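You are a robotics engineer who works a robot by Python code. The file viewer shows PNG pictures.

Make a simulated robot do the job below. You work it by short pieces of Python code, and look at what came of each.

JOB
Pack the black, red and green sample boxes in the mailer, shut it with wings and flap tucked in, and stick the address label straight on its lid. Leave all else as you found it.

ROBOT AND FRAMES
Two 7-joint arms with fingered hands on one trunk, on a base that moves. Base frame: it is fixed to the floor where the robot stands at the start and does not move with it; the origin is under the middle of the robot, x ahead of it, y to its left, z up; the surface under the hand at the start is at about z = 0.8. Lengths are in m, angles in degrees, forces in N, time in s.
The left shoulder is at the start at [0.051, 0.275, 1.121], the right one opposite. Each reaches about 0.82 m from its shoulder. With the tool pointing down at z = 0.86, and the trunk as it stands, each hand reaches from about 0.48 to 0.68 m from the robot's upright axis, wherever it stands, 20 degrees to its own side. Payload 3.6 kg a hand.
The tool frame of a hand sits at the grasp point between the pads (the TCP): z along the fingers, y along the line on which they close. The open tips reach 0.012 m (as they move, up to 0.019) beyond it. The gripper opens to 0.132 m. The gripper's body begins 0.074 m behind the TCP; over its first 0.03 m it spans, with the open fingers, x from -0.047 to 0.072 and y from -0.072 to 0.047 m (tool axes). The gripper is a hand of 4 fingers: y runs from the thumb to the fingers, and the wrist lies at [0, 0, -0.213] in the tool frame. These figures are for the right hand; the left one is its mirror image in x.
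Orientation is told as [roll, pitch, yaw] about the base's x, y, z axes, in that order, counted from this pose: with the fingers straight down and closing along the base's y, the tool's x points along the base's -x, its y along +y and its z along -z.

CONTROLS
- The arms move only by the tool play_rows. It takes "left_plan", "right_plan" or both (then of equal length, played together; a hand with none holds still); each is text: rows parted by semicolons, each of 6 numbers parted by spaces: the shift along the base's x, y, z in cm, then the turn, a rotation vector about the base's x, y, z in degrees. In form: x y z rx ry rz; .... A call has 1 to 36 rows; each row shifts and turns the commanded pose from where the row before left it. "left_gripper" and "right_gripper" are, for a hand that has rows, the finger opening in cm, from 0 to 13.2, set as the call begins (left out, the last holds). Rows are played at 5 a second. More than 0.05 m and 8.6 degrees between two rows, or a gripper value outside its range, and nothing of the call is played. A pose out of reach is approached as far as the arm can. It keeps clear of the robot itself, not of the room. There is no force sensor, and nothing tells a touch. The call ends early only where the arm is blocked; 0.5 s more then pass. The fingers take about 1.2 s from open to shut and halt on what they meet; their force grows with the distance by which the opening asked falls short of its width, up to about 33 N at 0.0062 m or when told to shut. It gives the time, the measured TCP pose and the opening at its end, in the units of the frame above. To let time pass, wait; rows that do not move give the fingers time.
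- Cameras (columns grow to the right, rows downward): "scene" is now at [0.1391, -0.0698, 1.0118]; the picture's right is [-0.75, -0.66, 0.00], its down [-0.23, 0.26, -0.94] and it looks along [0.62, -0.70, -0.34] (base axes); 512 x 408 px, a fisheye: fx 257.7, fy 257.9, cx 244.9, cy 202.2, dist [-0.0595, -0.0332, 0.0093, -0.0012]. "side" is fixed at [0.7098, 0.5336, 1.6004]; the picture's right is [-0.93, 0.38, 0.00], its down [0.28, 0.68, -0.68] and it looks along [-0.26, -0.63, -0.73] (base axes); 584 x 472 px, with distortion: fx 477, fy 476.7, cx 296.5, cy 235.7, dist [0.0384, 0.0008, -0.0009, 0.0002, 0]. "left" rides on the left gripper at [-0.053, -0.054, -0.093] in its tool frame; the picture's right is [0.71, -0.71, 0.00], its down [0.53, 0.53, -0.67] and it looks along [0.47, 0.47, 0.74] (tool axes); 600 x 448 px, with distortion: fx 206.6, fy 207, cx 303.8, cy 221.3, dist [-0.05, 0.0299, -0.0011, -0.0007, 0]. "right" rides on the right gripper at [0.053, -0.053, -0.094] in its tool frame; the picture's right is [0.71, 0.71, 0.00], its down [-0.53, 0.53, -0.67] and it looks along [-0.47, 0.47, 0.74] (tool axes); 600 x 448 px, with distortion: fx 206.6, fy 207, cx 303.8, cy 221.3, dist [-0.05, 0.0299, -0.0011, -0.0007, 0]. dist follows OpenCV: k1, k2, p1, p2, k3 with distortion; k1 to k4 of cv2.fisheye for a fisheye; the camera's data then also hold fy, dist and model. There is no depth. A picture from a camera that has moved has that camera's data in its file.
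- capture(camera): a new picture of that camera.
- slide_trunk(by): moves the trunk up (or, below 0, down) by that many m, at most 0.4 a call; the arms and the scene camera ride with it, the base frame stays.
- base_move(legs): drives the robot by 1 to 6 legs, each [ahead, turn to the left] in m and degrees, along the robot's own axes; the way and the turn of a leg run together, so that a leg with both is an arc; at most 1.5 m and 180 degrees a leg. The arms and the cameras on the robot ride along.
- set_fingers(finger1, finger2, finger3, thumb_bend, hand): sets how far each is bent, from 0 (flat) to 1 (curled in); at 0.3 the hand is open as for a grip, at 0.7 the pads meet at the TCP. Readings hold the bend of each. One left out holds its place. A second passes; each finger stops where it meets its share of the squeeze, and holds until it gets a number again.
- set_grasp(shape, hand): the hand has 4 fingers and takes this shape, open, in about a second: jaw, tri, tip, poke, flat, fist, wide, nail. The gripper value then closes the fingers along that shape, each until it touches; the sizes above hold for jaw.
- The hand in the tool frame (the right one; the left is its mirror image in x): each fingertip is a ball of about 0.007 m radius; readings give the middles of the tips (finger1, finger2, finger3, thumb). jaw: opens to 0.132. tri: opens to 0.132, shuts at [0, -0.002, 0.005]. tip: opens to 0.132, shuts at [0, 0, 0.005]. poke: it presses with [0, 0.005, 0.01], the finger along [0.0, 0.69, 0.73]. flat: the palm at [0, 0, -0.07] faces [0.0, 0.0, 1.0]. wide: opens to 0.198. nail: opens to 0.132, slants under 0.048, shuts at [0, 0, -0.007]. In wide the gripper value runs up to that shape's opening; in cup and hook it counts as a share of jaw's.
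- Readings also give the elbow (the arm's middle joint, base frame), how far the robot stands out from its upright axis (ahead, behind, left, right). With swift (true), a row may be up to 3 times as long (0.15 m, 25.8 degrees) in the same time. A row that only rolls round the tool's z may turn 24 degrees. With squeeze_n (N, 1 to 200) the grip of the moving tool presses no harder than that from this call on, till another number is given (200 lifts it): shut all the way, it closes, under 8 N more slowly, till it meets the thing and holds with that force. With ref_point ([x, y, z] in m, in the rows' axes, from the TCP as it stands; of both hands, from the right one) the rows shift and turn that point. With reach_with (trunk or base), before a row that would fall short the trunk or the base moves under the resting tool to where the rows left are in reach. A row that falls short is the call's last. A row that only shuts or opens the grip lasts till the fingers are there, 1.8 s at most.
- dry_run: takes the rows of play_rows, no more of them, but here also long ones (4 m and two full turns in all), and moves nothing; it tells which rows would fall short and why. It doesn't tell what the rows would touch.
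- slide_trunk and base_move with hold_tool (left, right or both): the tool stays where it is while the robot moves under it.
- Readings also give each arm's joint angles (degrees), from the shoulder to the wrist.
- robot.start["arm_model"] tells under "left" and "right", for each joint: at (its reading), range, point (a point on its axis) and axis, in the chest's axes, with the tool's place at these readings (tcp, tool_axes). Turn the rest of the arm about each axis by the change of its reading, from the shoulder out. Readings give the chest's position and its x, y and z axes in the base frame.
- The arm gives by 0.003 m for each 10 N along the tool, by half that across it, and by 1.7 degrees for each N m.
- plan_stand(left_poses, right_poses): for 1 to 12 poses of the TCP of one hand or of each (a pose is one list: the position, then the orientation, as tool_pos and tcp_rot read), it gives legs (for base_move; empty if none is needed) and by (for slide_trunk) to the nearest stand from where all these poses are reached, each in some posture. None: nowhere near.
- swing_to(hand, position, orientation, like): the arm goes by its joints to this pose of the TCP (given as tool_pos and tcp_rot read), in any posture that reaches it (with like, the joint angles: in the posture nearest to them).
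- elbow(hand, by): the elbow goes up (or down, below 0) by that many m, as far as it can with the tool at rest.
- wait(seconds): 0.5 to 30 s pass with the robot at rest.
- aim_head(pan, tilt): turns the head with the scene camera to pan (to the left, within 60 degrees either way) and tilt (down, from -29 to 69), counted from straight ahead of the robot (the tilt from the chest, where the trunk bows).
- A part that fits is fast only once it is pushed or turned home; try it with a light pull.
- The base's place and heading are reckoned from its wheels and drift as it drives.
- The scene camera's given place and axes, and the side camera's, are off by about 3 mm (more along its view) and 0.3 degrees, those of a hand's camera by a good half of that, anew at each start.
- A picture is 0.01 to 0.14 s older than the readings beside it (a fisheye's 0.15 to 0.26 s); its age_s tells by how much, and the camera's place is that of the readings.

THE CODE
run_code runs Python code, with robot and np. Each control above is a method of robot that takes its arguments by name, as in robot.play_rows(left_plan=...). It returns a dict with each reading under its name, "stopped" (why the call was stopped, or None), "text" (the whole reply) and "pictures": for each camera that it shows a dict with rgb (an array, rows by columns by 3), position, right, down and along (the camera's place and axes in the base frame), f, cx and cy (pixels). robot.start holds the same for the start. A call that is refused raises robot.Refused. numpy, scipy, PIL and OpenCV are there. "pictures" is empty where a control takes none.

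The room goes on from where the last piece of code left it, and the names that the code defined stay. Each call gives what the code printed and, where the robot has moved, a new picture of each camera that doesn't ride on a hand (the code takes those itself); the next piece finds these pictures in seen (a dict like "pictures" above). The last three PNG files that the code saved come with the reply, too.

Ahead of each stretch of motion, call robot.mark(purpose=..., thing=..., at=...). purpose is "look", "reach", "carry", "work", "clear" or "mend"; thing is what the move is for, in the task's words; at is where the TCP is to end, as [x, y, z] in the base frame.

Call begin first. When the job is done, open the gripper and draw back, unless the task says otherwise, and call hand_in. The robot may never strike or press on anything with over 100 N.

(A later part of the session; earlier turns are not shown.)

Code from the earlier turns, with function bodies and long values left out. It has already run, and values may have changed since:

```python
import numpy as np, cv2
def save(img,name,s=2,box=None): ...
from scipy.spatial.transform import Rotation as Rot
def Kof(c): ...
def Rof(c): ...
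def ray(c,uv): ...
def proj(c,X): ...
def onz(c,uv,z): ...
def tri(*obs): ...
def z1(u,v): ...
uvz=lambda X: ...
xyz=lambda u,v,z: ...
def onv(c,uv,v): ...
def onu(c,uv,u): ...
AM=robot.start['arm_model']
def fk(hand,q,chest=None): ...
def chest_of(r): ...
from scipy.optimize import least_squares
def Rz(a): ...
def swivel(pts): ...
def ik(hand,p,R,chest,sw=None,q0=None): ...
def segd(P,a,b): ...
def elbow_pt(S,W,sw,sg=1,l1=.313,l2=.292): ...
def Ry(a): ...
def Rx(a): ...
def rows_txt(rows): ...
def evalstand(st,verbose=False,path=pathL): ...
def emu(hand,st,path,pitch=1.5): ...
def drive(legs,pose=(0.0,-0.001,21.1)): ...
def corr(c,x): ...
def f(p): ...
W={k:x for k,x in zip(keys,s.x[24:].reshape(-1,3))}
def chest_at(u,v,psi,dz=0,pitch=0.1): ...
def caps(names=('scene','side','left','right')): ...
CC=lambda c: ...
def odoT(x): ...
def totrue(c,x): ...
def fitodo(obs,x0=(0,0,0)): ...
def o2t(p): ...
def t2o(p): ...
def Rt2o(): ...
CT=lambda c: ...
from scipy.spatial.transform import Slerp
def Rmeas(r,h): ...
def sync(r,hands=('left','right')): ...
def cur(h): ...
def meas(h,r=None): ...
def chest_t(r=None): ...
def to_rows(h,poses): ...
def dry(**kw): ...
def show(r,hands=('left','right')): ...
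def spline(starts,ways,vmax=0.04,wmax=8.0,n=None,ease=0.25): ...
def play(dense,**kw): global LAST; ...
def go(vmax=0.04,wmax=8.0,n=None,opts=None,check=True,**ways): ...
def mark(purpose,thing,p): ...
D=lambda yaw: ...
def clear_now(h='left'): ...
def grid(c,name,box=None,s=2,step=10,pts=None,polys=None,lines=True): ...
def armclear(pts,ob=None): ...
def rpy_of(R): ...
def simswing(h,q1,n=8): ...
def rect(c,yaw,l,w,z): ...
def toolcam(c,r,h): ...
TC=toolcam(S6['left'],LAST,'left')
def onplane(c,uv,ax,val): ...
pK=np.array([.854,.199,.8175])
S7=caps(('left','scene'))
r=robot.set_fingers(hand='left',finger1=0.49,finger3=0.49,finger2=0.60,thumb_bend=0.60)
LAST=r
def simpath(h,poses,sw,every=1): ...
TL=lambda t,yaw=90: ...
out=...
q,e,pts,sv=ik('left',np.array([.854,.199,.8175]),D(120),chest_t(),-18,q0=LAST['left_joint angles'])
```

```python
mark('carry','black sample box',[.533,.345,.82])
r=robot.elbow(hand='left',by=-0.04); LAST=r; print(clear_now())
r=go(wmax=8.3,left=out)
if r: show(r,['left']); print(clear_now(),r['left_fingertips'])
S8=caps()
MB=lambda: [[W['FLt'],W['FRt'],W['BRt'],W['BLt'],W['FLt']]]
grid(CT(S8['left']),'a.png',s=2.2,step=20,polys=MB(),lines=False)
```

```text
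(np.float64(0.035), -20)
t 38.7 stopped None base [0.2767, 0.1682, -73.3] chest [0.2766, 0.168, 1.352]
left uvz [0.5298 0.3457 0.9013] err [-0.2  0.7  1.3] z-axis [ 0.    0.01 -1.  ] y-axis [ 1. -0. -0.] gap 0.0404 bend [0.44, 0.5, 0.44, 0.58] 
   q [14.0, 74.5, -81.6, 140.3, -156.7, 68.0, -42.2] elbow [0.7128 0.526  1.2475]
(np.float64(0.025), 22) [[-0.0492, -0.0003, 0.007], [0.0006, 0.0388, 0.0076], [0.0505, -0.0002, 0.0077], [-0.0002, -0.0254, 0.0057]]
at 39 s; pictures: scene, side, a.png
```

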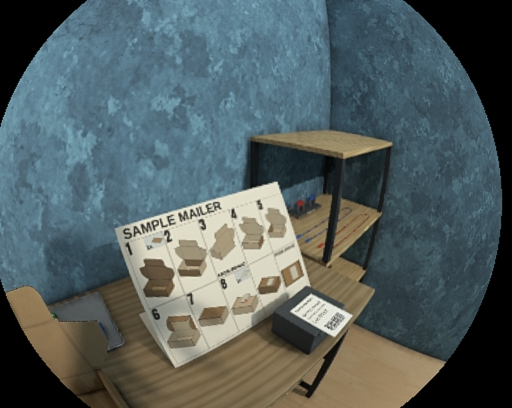

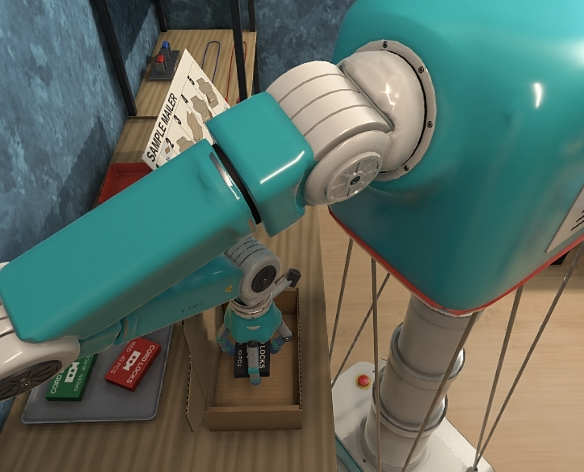

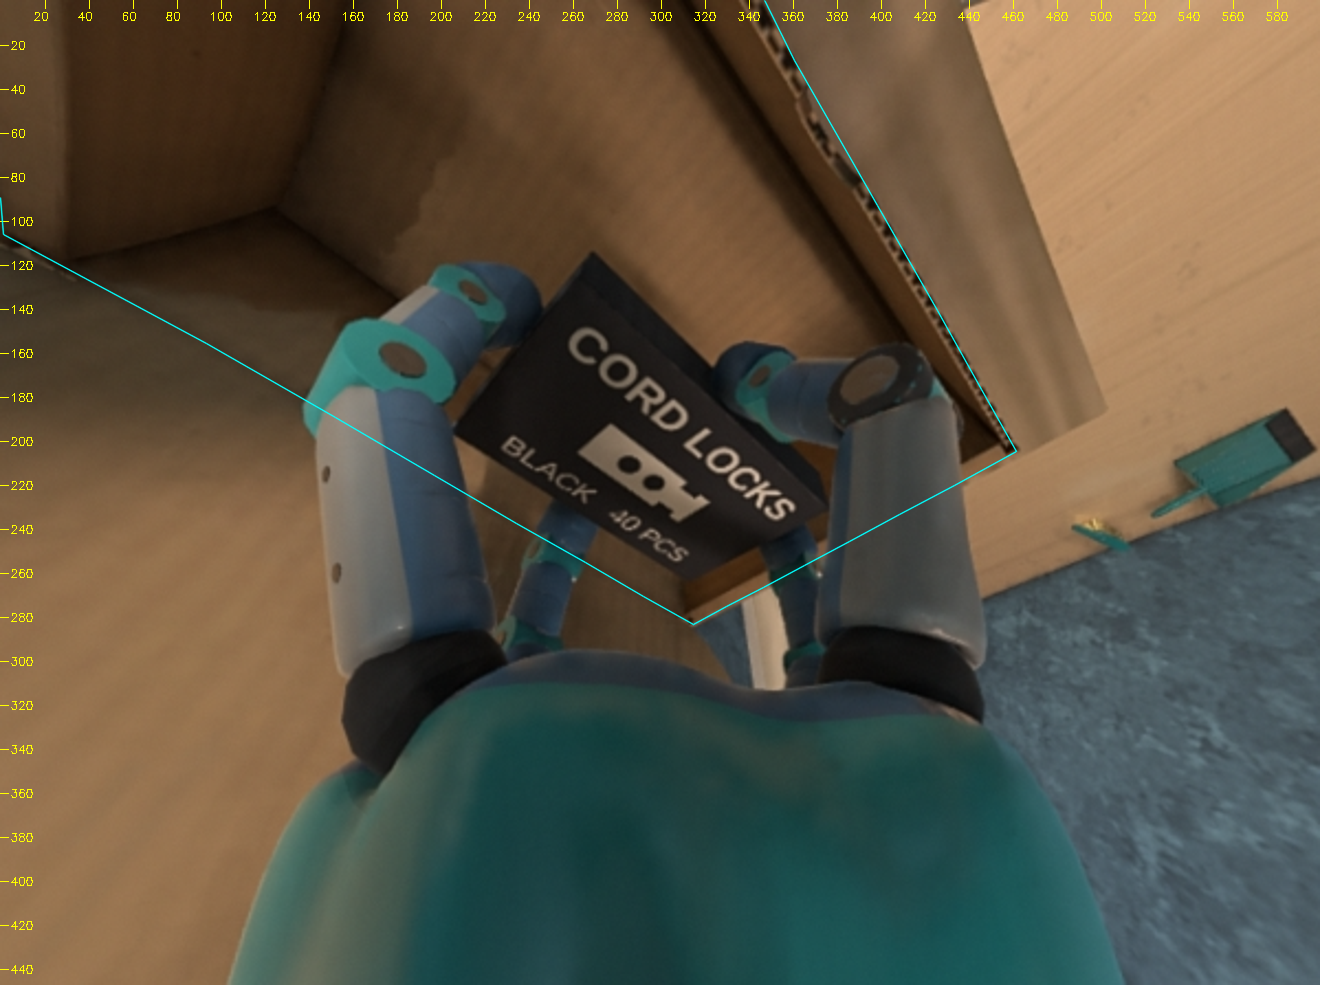

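```python
grid(CT(S8['left']),'a.png',(190,100,400,290),6,step=10)
c=CT(S8['left'])
for n,uv,z in [('floor back-right inner',(124,94),.803),('back wall top inner right',(29,117),.876),('front wall top',(345,15),.877),('front wall top',(400,103),.877),('front wall top',(425,147),.877),('FL',(459,203),.877),('BL inner',(310,270),.877)]:
    print(n,uvz(onz(c,uv,z)))
```

```text
floor back-right inner [0.6069 0.2155 0.803 ]
back wall top inner right [0.6053 0.2159 0.876 ]
front wall top [0.4627 0.3015 0.877 ]
front wall top [0.4621 0.3469 0.877 ]
front wall top [0.4628 0.3787 0.877 ]
FL [0.4626 0.4373 0.877 ]
BL inner [0.5965 0.4196 0.877 ]
at 39 s; pictures: a.png
```

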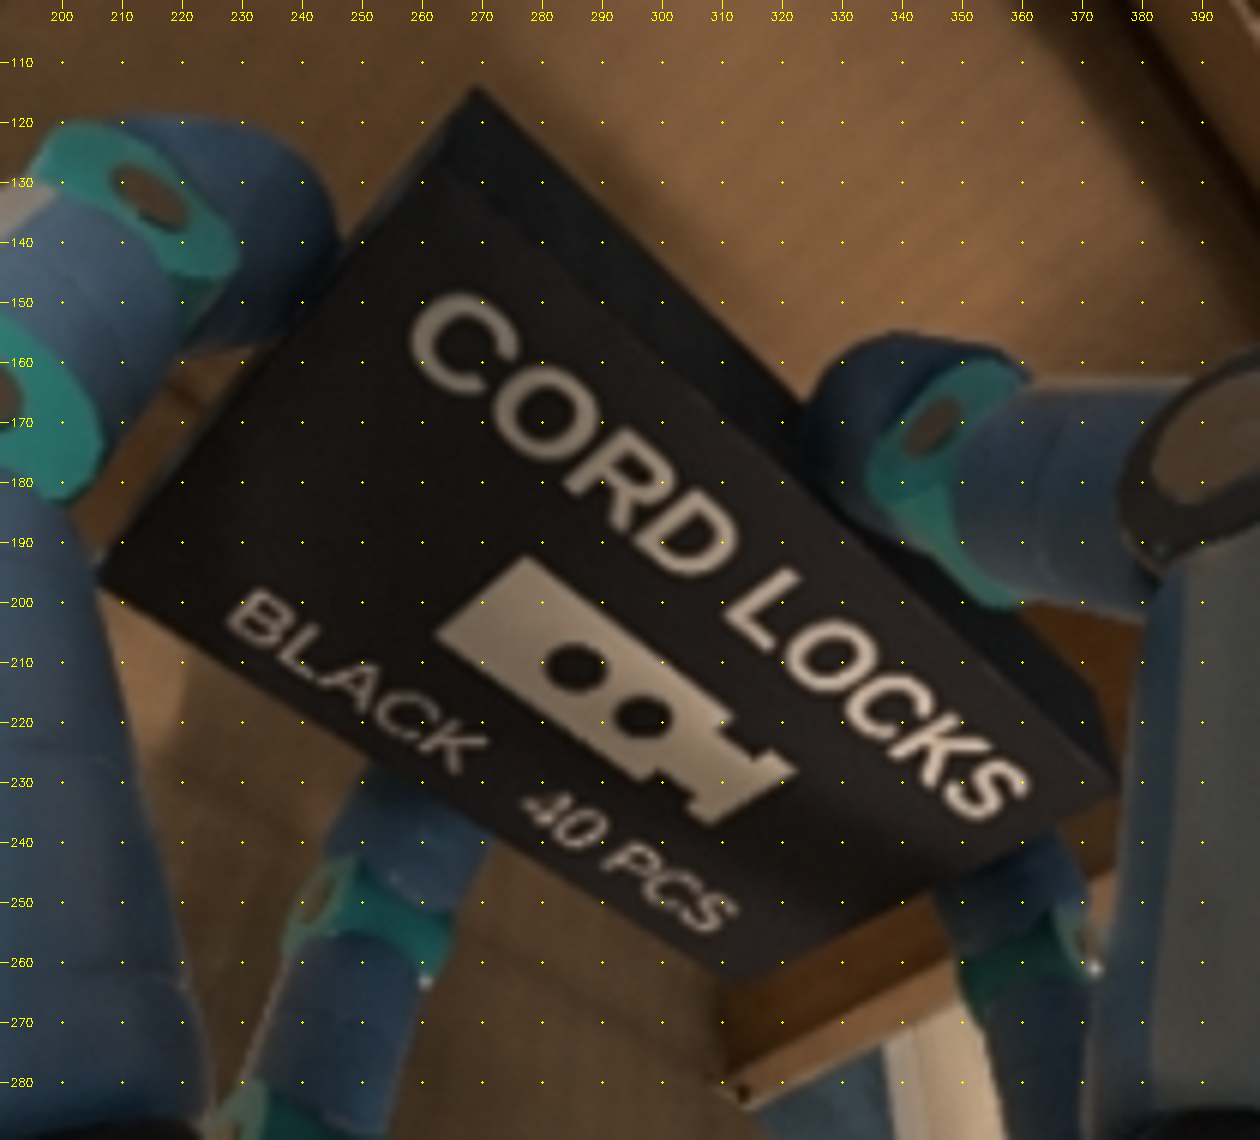

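```python
def boxpose(c,uvs,idx=None):
    Pb=np.array([[-.045,-.0275,0],[-.045,.0275,0],[.045,.0275,0],[.045,-.0275,0],[-.045,-.0275,.0145],[.045,-.0275,.0145]])
    Pb=Pb[:len(uvs)] if idx is None else Pb[idx]
    f=lambda x:(proj(c,Pb@Rot.from_rotvec(x[3:]).as_matrix().T+x[:3])-np.array(uvs)).ravel()
    s=least_squares(f,np.zeros(6)); return s.x[:3],np.degrees(s.x[3:]),np.abs(s.fun).max()
print(boxpose(TC,[(264,126.5),(205.5,197),(313.5,264),(376.5,231),(269,114),(371.5,214.5)]))
q,e,pts,sv=ik('left',*meas('left'),chest_t(),-22,q0=LAST['left_joint angles']); print(q.round(),pts[3])
r=robot.elbow(hand='left',by=float(pts[3][2]-o2t(LAST['left_elbow'])[2])); LAST=r; show(r,['left']); print(clear_now())
print(dry(left=[([.534,.345,.86],D(-90.5)),([.534,.345,.8195],D(-90.5))]))
```

```text
(array([0.0017, 0.0085, 0.0004]), array([ 3.0383, -0.8422,  0.0336]), np.float64(0.9161914028498188))
[ -27.   52.  -30.  139. -156.   85.  -80.] [0.5693 0.6264 1.1672]
t 40.5 stopped None base [0.2767, 0.1682, -73.3] chest [0.2768, 0.1679, 1.3514]
left uvz [0.5301 0.3456 0.901 ] err [0.1 0.6 1. ] z-axis [ 0. -0. -1.] y-axis [ 1. -0.  0.] gap 0.0404 bend [0.44, 0.5, 0.44, 0.58] 
   q [-27.3, 52.7, -30.8, 139.0, -156.1, 84.2, -78.9] elbow [0.5723 0.6292 1.1727]
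(np.float64(0.035), -20)
every row is in reach
at 40 s; pictures: scene, side
```

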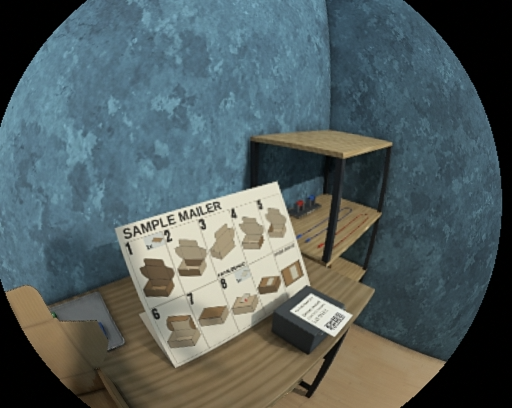

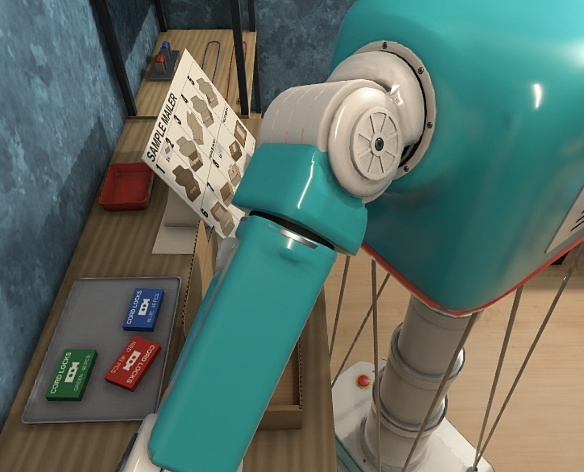

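```python
r=go(vmax=0.025,left=[([.533,.345,.87],D(-90.5)),([.5335,.345,.819],D(-90.5))]); show(r,['left']); print(clear_now())
Sa=caps(('left',))
mark('clear','black sample box',[.53,.345,.90])
r=robot.set_fingers(hand='left',finger1=0.385,finger3=0.385,finger2=0.465,thumb_bend=0.485); LAST=r; print(r['left_bend'],r['left_fingertips'])
Sb=caps(('left',))
grid(CT(Sa['left']),'a.png',s=1.8,step=20,polys=MB(),lines=False)
grid(CT(Sb['left']),'b.png',s=1.8,step=20,polys=MB(),lines=False)
```

```text
t 41.8 stopped None base [0.2767, 0.1682, -73.3] chest [0.2765, 0.1683, 1.352]
left uvz [0.5315 0.3456 0.8188] err [-2.   0.6 -0.2] z-axis [ 0. -0. -1.] y-axis [ 1.   -0.01  0.  ] gap 0.0404 bend [0.44, 0.5, 0.44, 0.58] 
   q [-24.6, 47.1, -36.5, 122.3, -160.8, 73.1, -82.9] elbow [0.5579 0.6124 1.1446]
(np.float64(0.027), -21)
[0.38, 0.46, 0.38, 0.48] [[-0.0601, 0.0, 0.0056], [-0.0002, 0.0464, 0.0056], [0.06, 0.0003, 0.0055], [-0.0001, -0.043, 0.0053]]
at 43 s; pictures: scene, side, a.png, b.png
```

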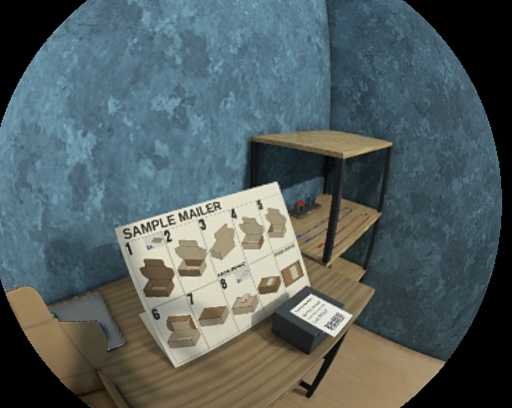

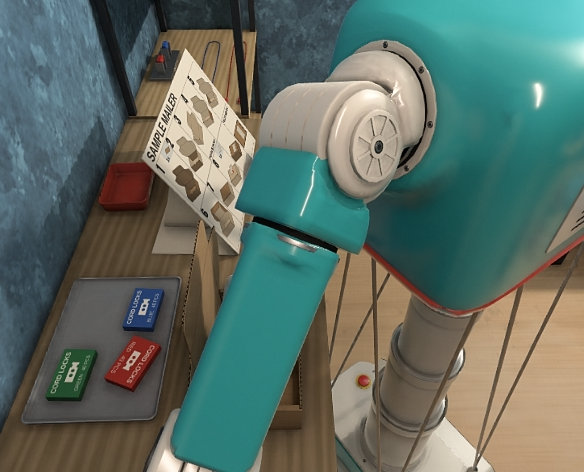

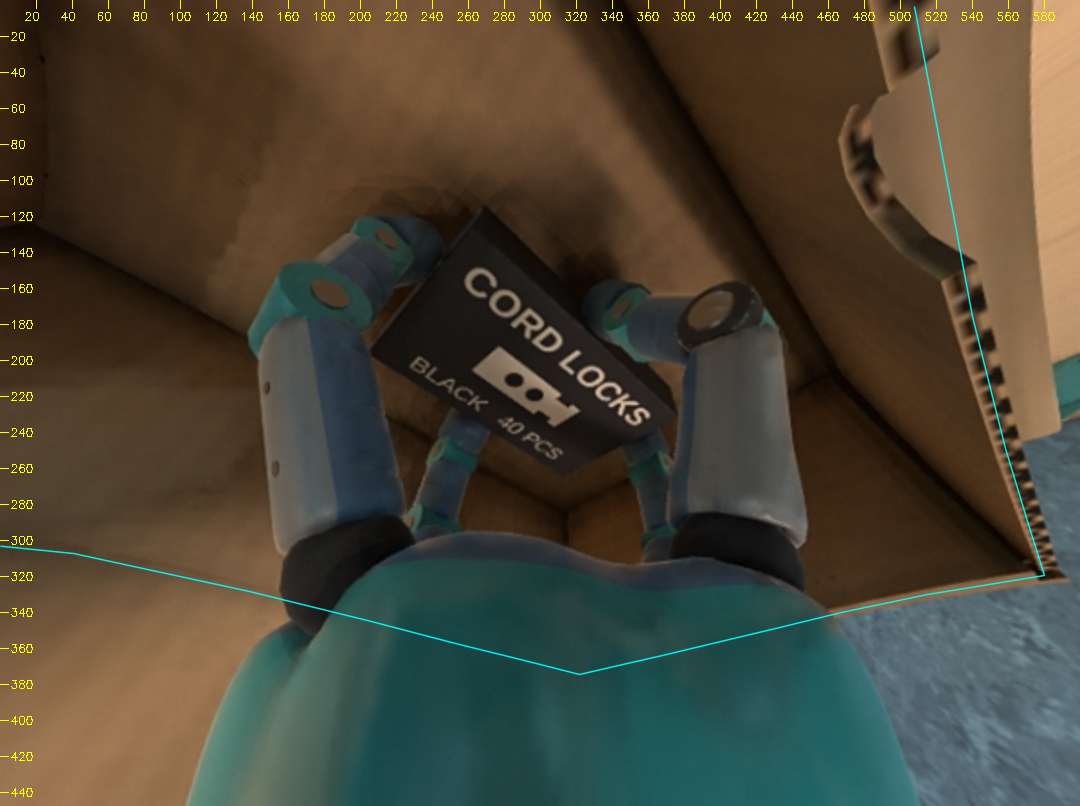

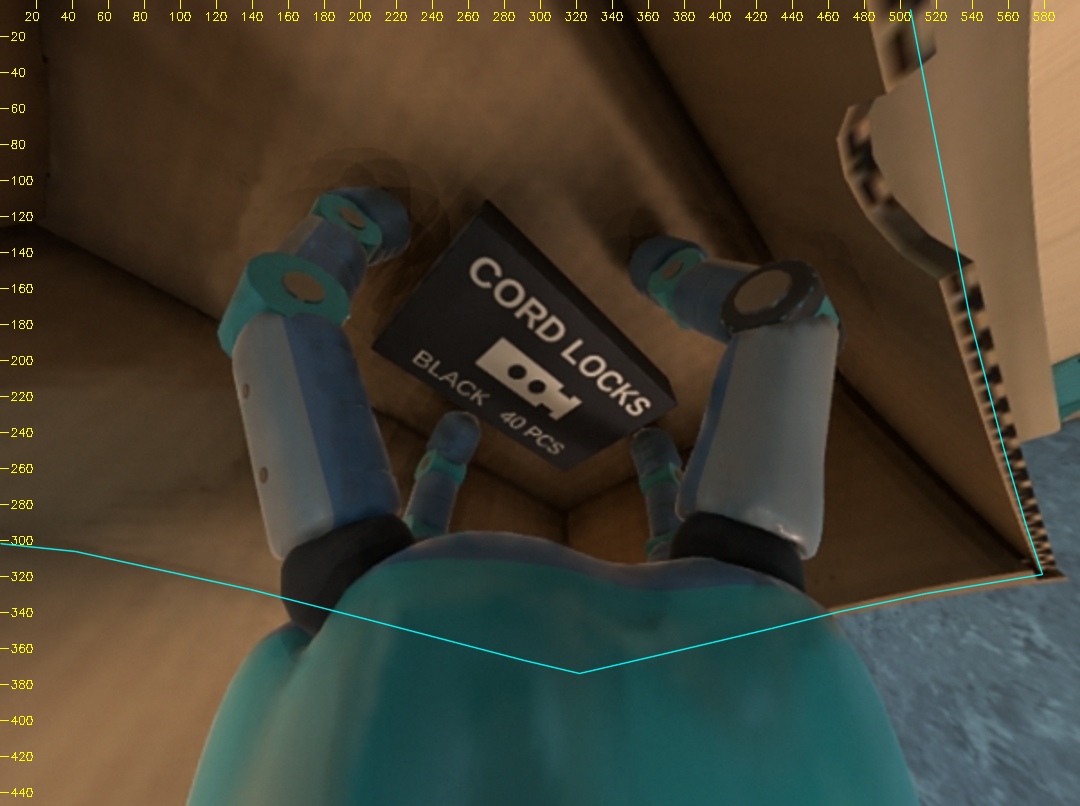

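```python
def simrows(h,poses,q0=None,chest=None,Wt=None,sub=3,bias=0,rest=None):
    chest=chest or chest_t(); q=np.array(LAST[h+'_joint angles'] if q0 is None else q0,float); lo,hi=np.array(AM[h]['range'],float).T
    Wt=np.ones(7) if Wt is None else np.array(Wt,float); out=[]
    t,Rt,_,_=fk(h,q,chest); prev=(t,Rt)
    for p,R in poses:
        sl=Slerp([0,1],Rot.from_matrix([prev[1],R]))
        for a in np.linspace(0,1,sub+1)[1:]:
            pp=prev[0]+(np.array(p)-prev[0])*a; RR=sl(a).as_matrix()
            for it in range(3):
                t,Rt,pts,ax=fk(h,q,chest); J=np.vstack([np.cross(ax,t-pts).T,ax.T*.2]); e=np.r_[pp-t,.2*Rot.from_matrix(RR@Rt.T).as_rotvec()]
                w=Wt.copy()
                for _ in range(3):
                    Jw=J*w; Jp=w[:,None]*(Jw.T@np.linalg.inv(Jw@Jw.T+1e-6*np.eye(6))); dq=np.degrees(Jp@e)
                    if bias and it==0: dq+=(np.eye(7)-Jp@J)@((rest-q)*bias*(w>0))
                    bad=((q+dq>hi)&(dq>0))|((q+dq<lo)&(dq<0))
                    if not bad.any(): break
                    w[bad]=0
                q=np.clip(q+dq,lo,hi)
        prev=(np.array(p),R); t,Rt,pts,_=fk(h,q,chest); out.append((q.copy(),np.linalg.norm(t-p),pts))
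    return out
def swv(h,pts): sv=swivel(pts); return sv if h=='right' else (360-sv)%360-180
qs,_,_,_=ik('left',np.array([.854,.199,.8175]),D(120.4),chest_t(),-20,q0=[24,45,-32,56,-123,67,86])
d=spline({'left':(np.array([.854,.199,.8175]),D(120.4))},{'left':out},0.04,8.3)['left']
for nm,Wt in (('equal',None),('wrist light',[1,1,1,1,2,2,2]),('wrist lighter',[1,1,1,1,4,4,4])):
    o=simrows('left',d,qs,Wt=Wt); print(nm,o[-1][0].round(),[round(swv('left',x[2])) for x in o[::3]])
    o=simrows('left',[([.854,.199,.8175],D(120.4))],[31.6,64.7,-53.1,75.2,-104.7,65.6,99.8],Wt=Wt,sub=10); print(o[-1][0].round(1))
    o=simrows('left',[([.5335,.345,.819],D(-90.5))],[-27.3,52.7,-30.8,139,-156.1,84.2,-78.9],Wt=Wt,sub=10); print(o[-1][0].round(1))
```

```text
equal [  15.   74.  -83.  140. -157.   67.  -41.] [-20, -16, -13, -11, -11, -13, -15, -18, -16, -3, 22]
[  31.3   52.1  -55.6   55.8 -106.6   57.7   91.5]
[ -24.5   46.7  -36.1  121.6 -160.4   72.8  -83.4]
wrist light [  -1.   71.  -64.  139. -155.   72.  -52.] [-20, -18, -17, -17, -19, -22, -26, -30, -30, -16, 10]
[  31.5   52.3  -56.3   55.9 -106.2   57.4   91.6]
[ -24.7   46.5  -35.9  121.6 -160.5   72.9  -83.6]
wrist lighter [  -9.   68.  -55.  139. -155.   75.  -58.] [-20, -19, -19, -20, -22, -26, -31, -36, -37, -24, 3]
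[  31.6   52.3  -56.6   55.9 -106.    57.3   91.6]
[ -24.7   46.4  -35.8  121.6 -160.5   72.9  -83.7]
at 43 s; pictures: none, as the robot has not moved
```

```python
def trial(ways,h='left',q0=None,start=None,verbose=4,vmax=.04,wmax=8.3):
    d=spline({h:start or cur(h)},{h:ways},vmax,wmax)[h]; o=simrows(h,d,q0); lo,hi=np.array(AM[h]['range'],float).T
    cs=[armclear(x[2]) for x in o]; print('rows',len(d),'min clear %.3f at %d, max err %.3f, joint margin %.0f'%(min(cs),np.argmin(cs),max(x[1] for x in o),min(np.minimum(x[0]-lo,hi-x[0]).min() for x in o)),'end',o[-1][0].round(),round(swv(h,o[-1][2])))
    if verbose:
        for i in range(0,len(d),verbose): print('   ',d[i][0].round(3),o[i][0].round(),round(swv(h,o[i][2])),'c%.3f'%cs[i])
    return o[-1][0],d[-1]
RED=np.array([.7605,.317,.8175]); GRN=np.array([.8605,.336,.8175])
Y=D(-90)
right=[([.533,.345,.895],Y),([.52,.25,.925],Y),([.525,.15,1.005],Y),([.61,.133,1.032],Y),([.71,.19,1.0],D(-98)),([.755,.30,.90],D(-110)),(RED,D(-112))]
trial(right)
left=[([.533,.345,.895],Y),([.535,.46,.905],Y),([.56,.575,.905],Y),([.67,.575,.905],Y),([.745,.45,.895],D(-100)),([.76,.33,.87],D(-112)),(RED,D(-112))]
trial(left)
left2=[([.533,.345,.895],Y),([.53,.42,.93],Rx(-10)@Y),([.545,.49,1.0],Rx(-25)@Y),([.61,.51,1.03],Ry(12)@Rx(-25)@Y),([.70,.46,.99],Rx(-15)@Y),([.755,.34,.89],D(-108)),(RED,D(-112))]
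trial(left2)
```

```text
rows 22 min clear -0.044 at 7, max err 0.000, joint margin 0 end [  -5.   57.  -26.   91. -128.   65. -132.] -5
    [0.533 0.345 0.831] [ -25.   48.  -36.  124. -160.   74.  -83.] -21 c0.025
    [0.522 0.277 0.917] [ -13.   43.  -35.  137. -155.   98.  -76.] -42 c0.022
    [0.525 0.151 1.004] [  20.   36.  -40.  132. -135.  115.  -59.] -44 c-0.020
    [0.664 0.152 1.022] [  21.   51.  -26.  120. -122.  106.  -82.] -30 c0.056
    [0.742 0.26  0.95 ] [   0.   64.  -19.  112. -121.   84. -111.] -12 c0.099
    [0.76  0.317 0.828] [  -5.   58.  -25.   93. -127.   66. -131.] -5 c0.056
rows 21 min clear 0.025 at 0, max err 0.006, joint margin 1 end [   8.   69.  -51.   91. -119.   51. -121.] 18
    [0.533 0.345 0.832] [ -25.   48.  -36.  124. -160.   75.  -82.] -21 c0.025
    [0.534 0.418 0.904] [ -43.   63.  -25.  140. -157.   69.  -79.] 18 c0.032
    [0.561 0.575 0.905] [ -65.   87.  -23.  126. -163.   29.  -67.] 81 c0.095
    [0.703 0.551 0.903] [ -34.  103.  -47.  112. -130.   13.  -88.] 77 c0.108
    [0.755 0.383 0.887] [  -3.   86.  -47.  107. -114.   45. -113.] 34 c0.098
    [0.761 0.317 0.817] [   8.   69.  -51.   91. -119.   51. -121.] 18 c0.086
rows 20 min clear 0.024 at 1, max err 0.075, joint margin 1 end [  17.   72.  -65.   92. -116.   45. -116.] 27
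    [0.533 0.345 0.831] [ -25.   48.  -36.  124. -160.   74.  -83.] -21 c0.025
    [0.53  0.414 0.927] [ -53.   66.  -19.  143. -159.   55.  -79.] 34 c0.046
    [0.581 0.506 1.024] [ -65.  112.  -19.  128. -162.   -4.  -47.] 84 c0.073
    [0.706 0.452 0.984] [   8.  117.  -83.  126. -122.    2.  -87.] 74 c0.111
    [0.755 0.34  0.89 ] [  14.   86.  -63.  107. -113.   46. -109.] 33 c0.098
at 43 s; pictures: none, as the robot has not moved
```

```python
for tb,tx in ((0,0),(8,0),(14,0),(10,10),(10,-10),(16,10)):
    Tt=lambda k: Ry(tb*k)@Rx(tx*k)
    left=[([.533,.345,.895],Y),([.532,.46,.908],Tt(.3)@Y),([.555,.575,.908],Tt(1)@Y),([.67,.575,.905],Tt(.7)@Y),([.745,.45,.895],Tt(.2)@D(-100)),([.76,.33,.87],D(-112)),(RED,D(-112))]
    print(tb,tx,(Tt(1)@Y)[:,2].round(2),end=' '); qe,pe=trial(left,verbose=0)
    back=left[-2::-1]+[([.533,.345,.834],Y)]
    trial(back,q0=qe,start=pe,verbose=0)
    print('  ',dry(left=spline({'left':cur('left')},{'left':left},.04,8.3)['left']))
```

```text
0 0 [ 0.  0. -1.] rows 22 min clear 0.025 at 1, max err 0.009, joint margin 1 end [   8.   68.  -51.   91. -119.   51. -121.] 17
rows 22 min clear 0.020 at 20, max err 0.008, joint margin 0 end [ -23.   50.  -38.  125. -159.   74.  -79.] -18
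   left hand would fall short: row 8, 9 (row 8: joint 1, 5 at its end (1 is at the shoulder); short by 0.018 m and 0.0 degrees; another posture of the arm reaches the last pose; with reach_with the robot looks for a place from which the rows are in reach)
8 0 [-0.14  0.   -0.99] rows 22 min clear 0.025 at 1, max err 0.000, joint margin 0 end [   8.   69.  -52.   92. -119.   51. -121.] 18
rows 22 min clear 0.012 at 20, max err 0.000, joint margin 3 end [ -20.   54.  -43.  125. -159.   72.  -74.] -12
   every row is in reach
14 0 [-0.24  0.   -0.97] rows 22 min clear 0.025 at 1, max err 0.000, joint margin 1 end [   4.   66.  -44.   91. -121.   55. -124.] 12
rows 22 min clear 0.018 at 20, max err 0.000, joint margin 3 end [ -22.   51.  -39.  125. -159.   73.  -78.] -16
   every row is in reach
10 10 [-0.17  0.17 -0.97] rows 22 min clear 0.025 at 1, max err 0.000, joint margin 2 end [  -0.   62.  -36.   91. -124.   59. -127.] 5
rows 22 min clear 0.024 at 20, max err 0.000, joint margin 2 end [ -25.   48.  -36.  125. -160.   75.  -82.] -21
   every row is in reach
10 -10 [-0.17 -0.17 -0.97] rows 22 min clear 0.025 at 1, max err 0.004, joint margin 0 end [  58.   69. -127.   92. -111.   18.  -94.] 66
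rows 22 min clear -0.017 at 21, max err 0.018, joint margin 0 end [  59.   49. -143.  125.    6.  -50. -170.] 74
   left hand would fall short: row 8, 9 (row 8: joint 1, 5 at its end (1 is at the shoulder); short by 0.008 m and 0.0 degrees; another posture of the arm reaches the last pose; with reach_with the robot looks for a place from which the rows are in reach)
16 10 [-0.27  0.17 -0.95] rows 22 min clear 0.021 at 5, max err 0.000, joint margin 4 end [  -1.   62.  -35.   91. -124.   59. -127.] 4
rows 22 min clear 0.021 at 15, max err 0.000, joint margin 4 end [ -25.   48.  -36.  125. -160.   75.  -82.] -20
   every row is in reach
at 43 s; pictures: scene, side
```

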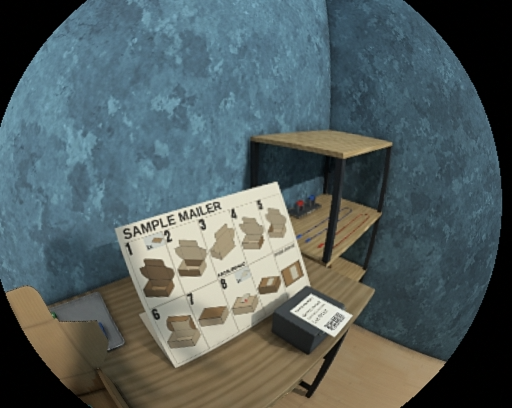

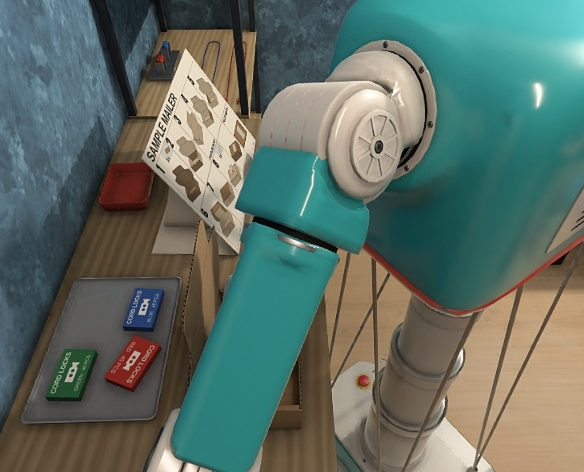

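```python
def handsph(h,tips=None):
    tips=np.array(LAST[h+'_fingertips'] if tips is None else tips); S=[]; sg=1 if h=='right' else -1
    dirs=[np.array([sg,0,0.]),np.array([0,1,0.]),np.array([-sg,0,0.]),np.array([0,-1,0.])]
    for t,dv in zip(tips,dirs):
        rt=t@dv; rk=np.interp(rt,[0.007,.025,.046,.061,.073,.105],[.042,.052,.0584,.06,.058,.07]); b=dv*.035+[0,0,-.08]; k=dv*rk+[0,0,-.04]
        for a in np.linspace(0,1,5): S.append([*(b+(k-b)*a),.009]); S.append([*(k+(t-k)*a),.008])
    S+= [[0,0,-.108,.036],[0,0,-.14,.034],[0,0,-.17,.034],[0,0,-.213,.047],[sg*.058,-.059,-.1,.021],[sg*.035,-.035,-.115,.012]]
    for dv in dirs: S.append([*(dv*.029+[0,0,-.094]),.019])
    return np.array(S)
g2=np.mgrid[0:1:30j,0:1:30j].reshape(2,-1).T
wz=np.interp(np.abs(.155+g2[:,0]*.339-.3245),[.107,.1695],[1.02,.992])
OBH=np.vstack([np.c_[np.full(len(g2),.609),.222+g2[:,0]*.207,.88+g2[:,1]*.21],np.c_[np.full(len(g2),.609),.155+g2[:,0]*.339,.88+g2[:,1]*(wz-.88)],np.c_[.58+g2[:,1]*.155,-.37+g2[:,0]*.425,.8+g2[:,1]*.27],
  np.c_[.46+g2[:,0]*.148,np.full(len(g2),.437),.8+g2[:,1]*.077],np.c_[.46+g2[:,0]*.148,np.full(len(g2),.213),.8+g2[:,1]*.077]])
from scipy.spatial import cKDTree
KT=cKDTree(OBH)
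def handclear(h,poses,kt=None,tips=None):
    S=handsph(h,tips); return np.array([((kt or KT).query(S[:,:3]@R.T+p)[0]-S[:,3]).min() for p,R in poses])
Tt=lambda k: Ry(12*k)@Rx(10*k)
LEFTWAY=[([.532,.345,.90],Y),([.522,.46,.918],Tt(.25)@Y),([.55,.60,.925],Tt(1)@Y),([.67,.605,.925],Tt(.8)@Y),([.755,.47,.905],Tt(.2)@D(-100))]
left=LEFTWAY+[([.7605,.32,.885],D(-112))]
qe,pe=trial(left,verbose=3)
d=spline({'left':cur('left')},{'left':left},.04,8.3)['left']; print(handclear('left',d).round(3)); print(dry(left=d))
```

```text
rows 23 min clear 0.025 at 1, max err 0.000, joint margin 1 end [  -1.   74.  -36.  104. -117.   60. -121.] 12
    [0.533 0.345 0.831] [ -25.   48.  -36.  124. -160.   74.  -83.] -21 c0.025
    [0.53  0.358 0.907] [ -29.   55.  -30.  140. -154.   83.  -79.] -15 c0.034
    [0.523 0.485 0.92 ] [ -56.   72.  -19.  140. -152.   59.  -81.] 48 c0.044
    [0.547 0.598 0.925] [ -64.   97.  -27.  128. -144.   28.  -76.] 88 c0.094
    [0.653 0.605 0.925] [ -50.  106.  -36.  114. -102.   17. -112.] 85 c0.123
    [0.732 0.544 0.916] [ -39.  101.  -32.  106.  -92.   27. -127.] 65 c0.128
    [0.757 0.432 0.9  ] [ -20.   88.  -31.  107. -108.   45. -120.] 36 c0.108
    [0.76  0.33  0.886] [  -2.   75.  -36.  104. -117.   59. -120.] 14 c0.102
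[0.01  0.009 0.009 0.011 0.015 0.018 0.016 0.03  0.054 0.058 0.046 0.036 0.03  0.037 0.04  0.049 0.058 0.061 0.06  0.058 0.056 0.055 0.054]
every row is in reach
at 43 s; pictures: scene, side
```

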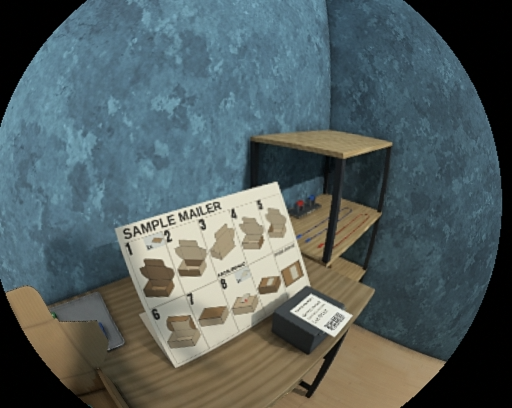

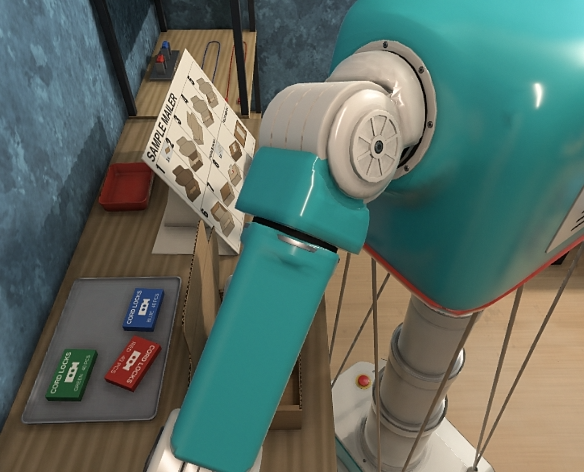

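```python
mark('reach','red sample box',RED)
r=go(wmax=8.3,left=left); show(r,['left']); print(clear_now())
S9=caps()
grid(CT(S9['left']),'a.png',(130,30,500,300),3.5,step=10,polys=[rect(RED,68,.09,.055,.818),rect(GRN,87,.09,.055,.818)],lines=False)
```

```text
t 47.7 stopped None base [0.2767, 0.1682, -73.3] chest [0.2762, 0.167, 1.3491]
left uvz [0.7605 0.3192 0.8851] err [ 0.  -0.8  0.1] z-axis [ 0.    0.01 -1.  ] y-axis [ 0.93 -0.37 -0.  ] gap 0.059 bend [0.38, 0.46, 0.38, 0.48] 
   q [2.1, 77.1, -40.4, 104.6, -115.8, 58.4, -118.9] elbow [0.7052 0.5524 1.2613]
(np.float64(0.104), 16)
at 48 s; pictures: scene, side, a.png
```

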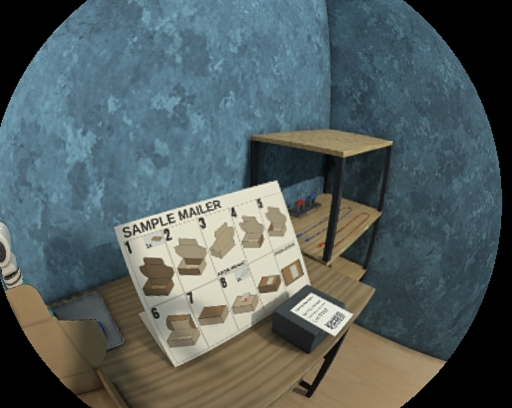

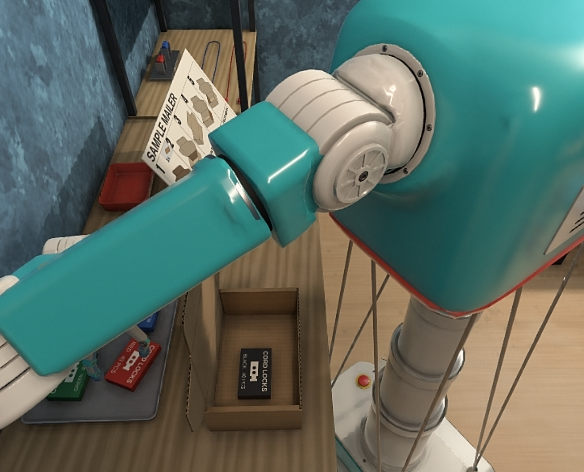

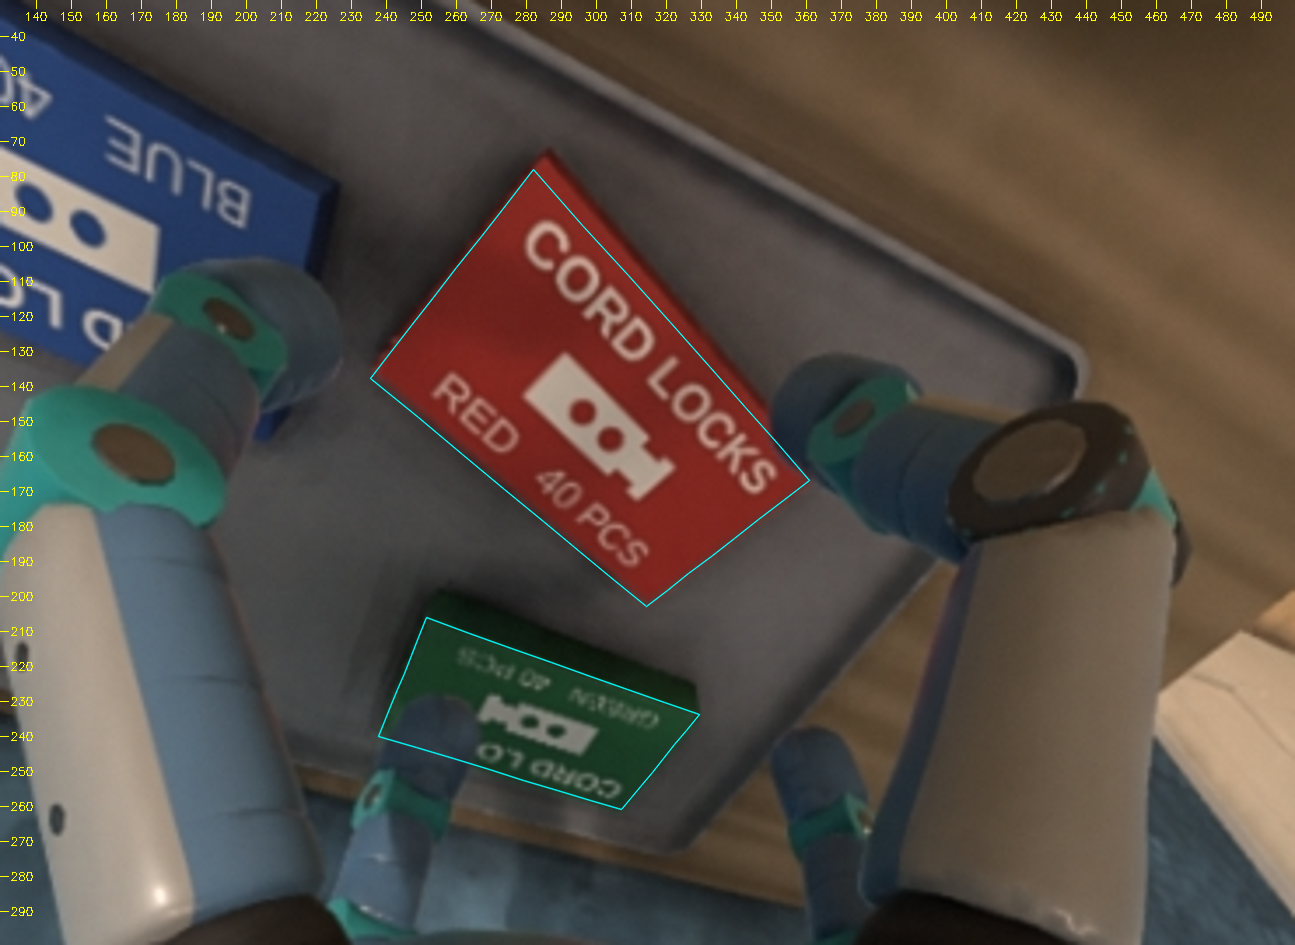

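```python
RED=np.array([.7600,.3175,.8175])
r=go(vmax=0.025,left=[(RED,D(-112))]); show(r,['left'])
r=robot.set_fingers(hand='left',finger1=0.47,finger3=0.47,finger2=0.58,thumb_bend=0.565); LAST=r; print(r['left_bend'],r['left_fingertips'])
Sa=caps(('left',)); grid(CT(Sa['left']),'a.png',(130,60,480,300),3.5,step=10,lines=False)
back=[([.76,.325,.875],D(-110))]+LEFTWAY[::-1]
qe,pe=trial(back+[([.534,.345,.834],Y)],verbose=0); qe,pe=trial(back,verbose=0)
```

```text
t 49.2 stopped None base [0.2767, 0.1682, -73.3] chest [0.2762, 0.1669, 1.3491]
left uvz [0.7576 0.3173 0.8168] err [-2.4 -0.2 -0.7] z-axis [ 0.    0.01 -1.  ] y-axis [ 0.93 -0.37 -0.  ] gap 0.059 bend [0.38, 0.46, 0.38, 0.48] 
   q [4.1, 67.2, -44.9, 92.7, -120.7, 54.6, -122.5] elbow [0.6925 0.5347 1.2119]
[0.44, 0.53, 0.44, 0.55] [[-0.0499, -0.0004, 0.0056], [0.0, 0.0349, 0.0063], [0.0497, -0.0006, 0.0062], [-0.0007, -0.0293, 0.0047]]
rows 24 min clear 0.006 at 23, max err 0.000, joint margin 1 end [ -18.   56.  -46.  126. -158.   71.  -71.] -8
rows 22 min clear 0.026 at 21, max err 0.000, joint margin 1 end [ -19.   62.  -42.  139. -154.   79.  -68.] -7
at 50 s; pictures: scene, side, a.png
```

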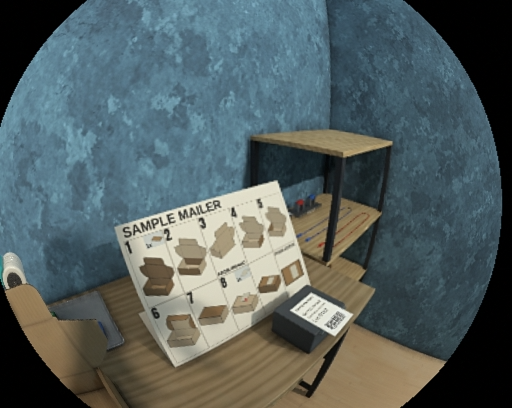

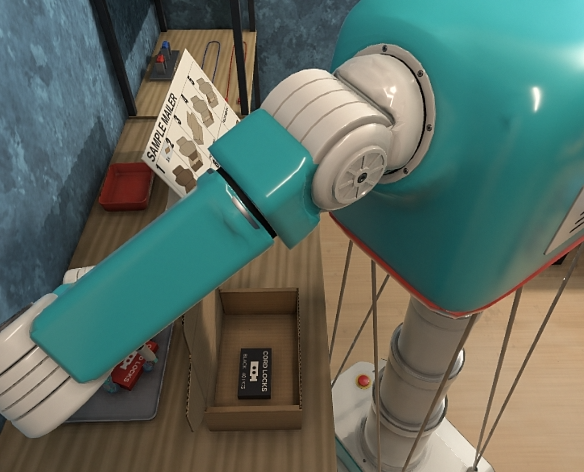

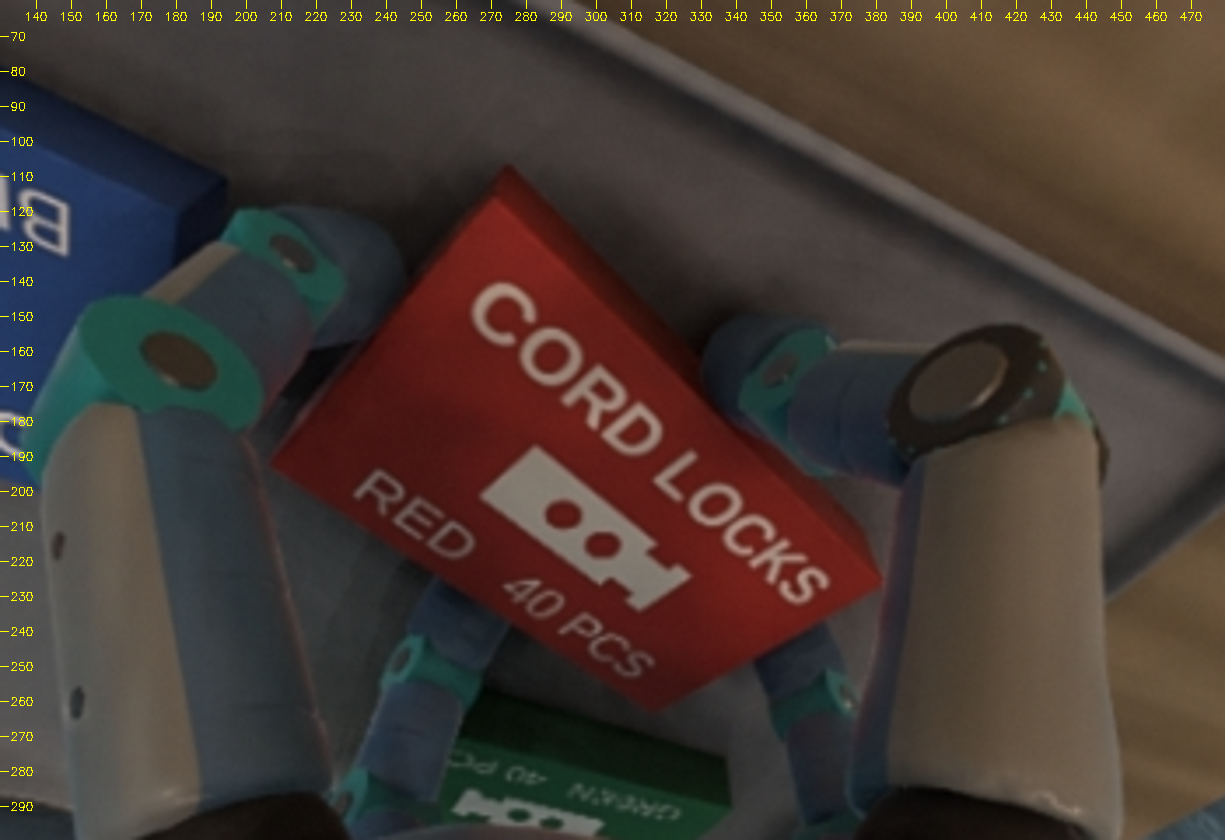

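```python
def mkway(a,b,k1=.25,u1=.522):
    Tt=lambda k: Ry(a*k)@Rx(b*k)
    return [([.532,.345,.90],Y),([u1,.46,.918],Tt(k1)@Y),([.55,.60,.925],Tt(1)@Y),([.67,.605,.925],Tt(.8)@Y),([.755,.47,.905],Tt(.2)@D(-100))]
for a,b,k1,u1 in [(12,10,.25,.522),(12,16,.25,.522),(18,10,.25,.522),(18,16,.25,.52),(12,10,.6,.515),(16,14,.5,.515),(8,16,.25,.522)]:
    bk=[([.76,.325,.875],D(-110))]+mkway(a,b,k1,u1)[::-1]; print(a,b,k1,end=' ')
    trial(bk+[([.534,.345,.834],Y)],verbose=0); print('     hand',handclear('left',spline({'left':cur('left')},{'left':bk},.04,8.3)['left']).min().round(3))
```

```text
12 10 0.25 rows 24 min clear 0.006 at 23, max err 0.000, joint margin 1 end [ -18.   56.  -46.  126. -158.   71.  -71.] -8
     hand 0.013
12 16 0.25 rows 24 min clear 0.005 at 23, max err 0.000, joint margin 1 end [ -17.   57.  -47.  126. -158.   71.  -70.] -7
     hand 0.013
18 10 0.25 rows 24 min clear 0.008 at 23, max err 0.000, joint margin 1 end [ -18.   56.  -45.  126. -158.   71.  -72.] -9
     hand 0.013
18 16 0.25 rows 24 min clear 0.006 at 23, max err 0.000, joint margin 1 end [ -17.   57.  -46.  126. -158.   71.  -71.] -7
     hand 0.013
12 10 0.6 rows 24 min clear 0.005 at 23, max err 0.000, joint margin 1 end [ -17.   57.  -47.  126. -158.   71.  -71.] -7
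     hand 0.013
16 14 0.5 rows 24 min clear 0.005 at 23, max err 0.000, joint margin 2 end [ -17.   57.  -47.  126. -158.   71.  -70.] -7
     hand 0.013
8 16 0.25 rows 24 min clear 0.004 at 23, max err 0.000, joint margin 0 end [ -16.   57.  -47.  126. -158.   70.  -70.] -6
     hand 0.013
at 50 s; pictures: none, as the robot has not moved
```

```python
mark('carry','red sample box',[.534,.345,.834])
r=go(wmax=8.3,left=back); show(r,['left']); print(clear_now(),r['left_fingertips'])
def setsw(h,sw):
    global LAST
    q,e,pts,sv=ik(h,*meas(h),chest_t(),sw,q0=LAST[h+'_joint angles']); by=float(pts[3][2]-o2t(LAST[h+'_elbow'])[2])
    if abs(by)>0.008: LAST=robot.elbow(hand=h,by=by)
    print('elbow by',round(by,3),clear_now(h))
setsw('left',-22)
Sa=caps(('left','side')); grid(CT(Sa['left']),'a.png',(130,30,500,300),3.5,step=10,polys=MB(),lines=False)
grid(CT(S9['side']),'b.png',(200,320,310,420),9,step=10)
```

```text
t 55.4 stopped None base [0.2767, 0.1682, -73.3] chest [0.2754, 0.1683, 1.3512]
left uvz [0.5319 0.3433 0.8995] err [-0.1 -1.7 -0.5] z-axis [-0.01 -0.   -1.  ] y-axis [ 1.   -0.   -0.01] gap 0.0427 bend [0.44, 0.52, 0.44, 0.56] 
   q [-18.7, 61.8, -41.3, 138.9, -153.6, 78.9, -68.4] elbow [0.6251 0.6058 1.1952]
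(np.float64(0.027), -7) [[-0.0499, -0.0004, 0.0056], [0.0, 0.0349, 0.0063], [0.0497, -0.0006, 0.0062], [-0.0007, -0.0293, 0.0047]]
elbow by -0.03 (np.float64(0.034), -23)
at 56 s; pictures: scene, side, a.png, b.png
```

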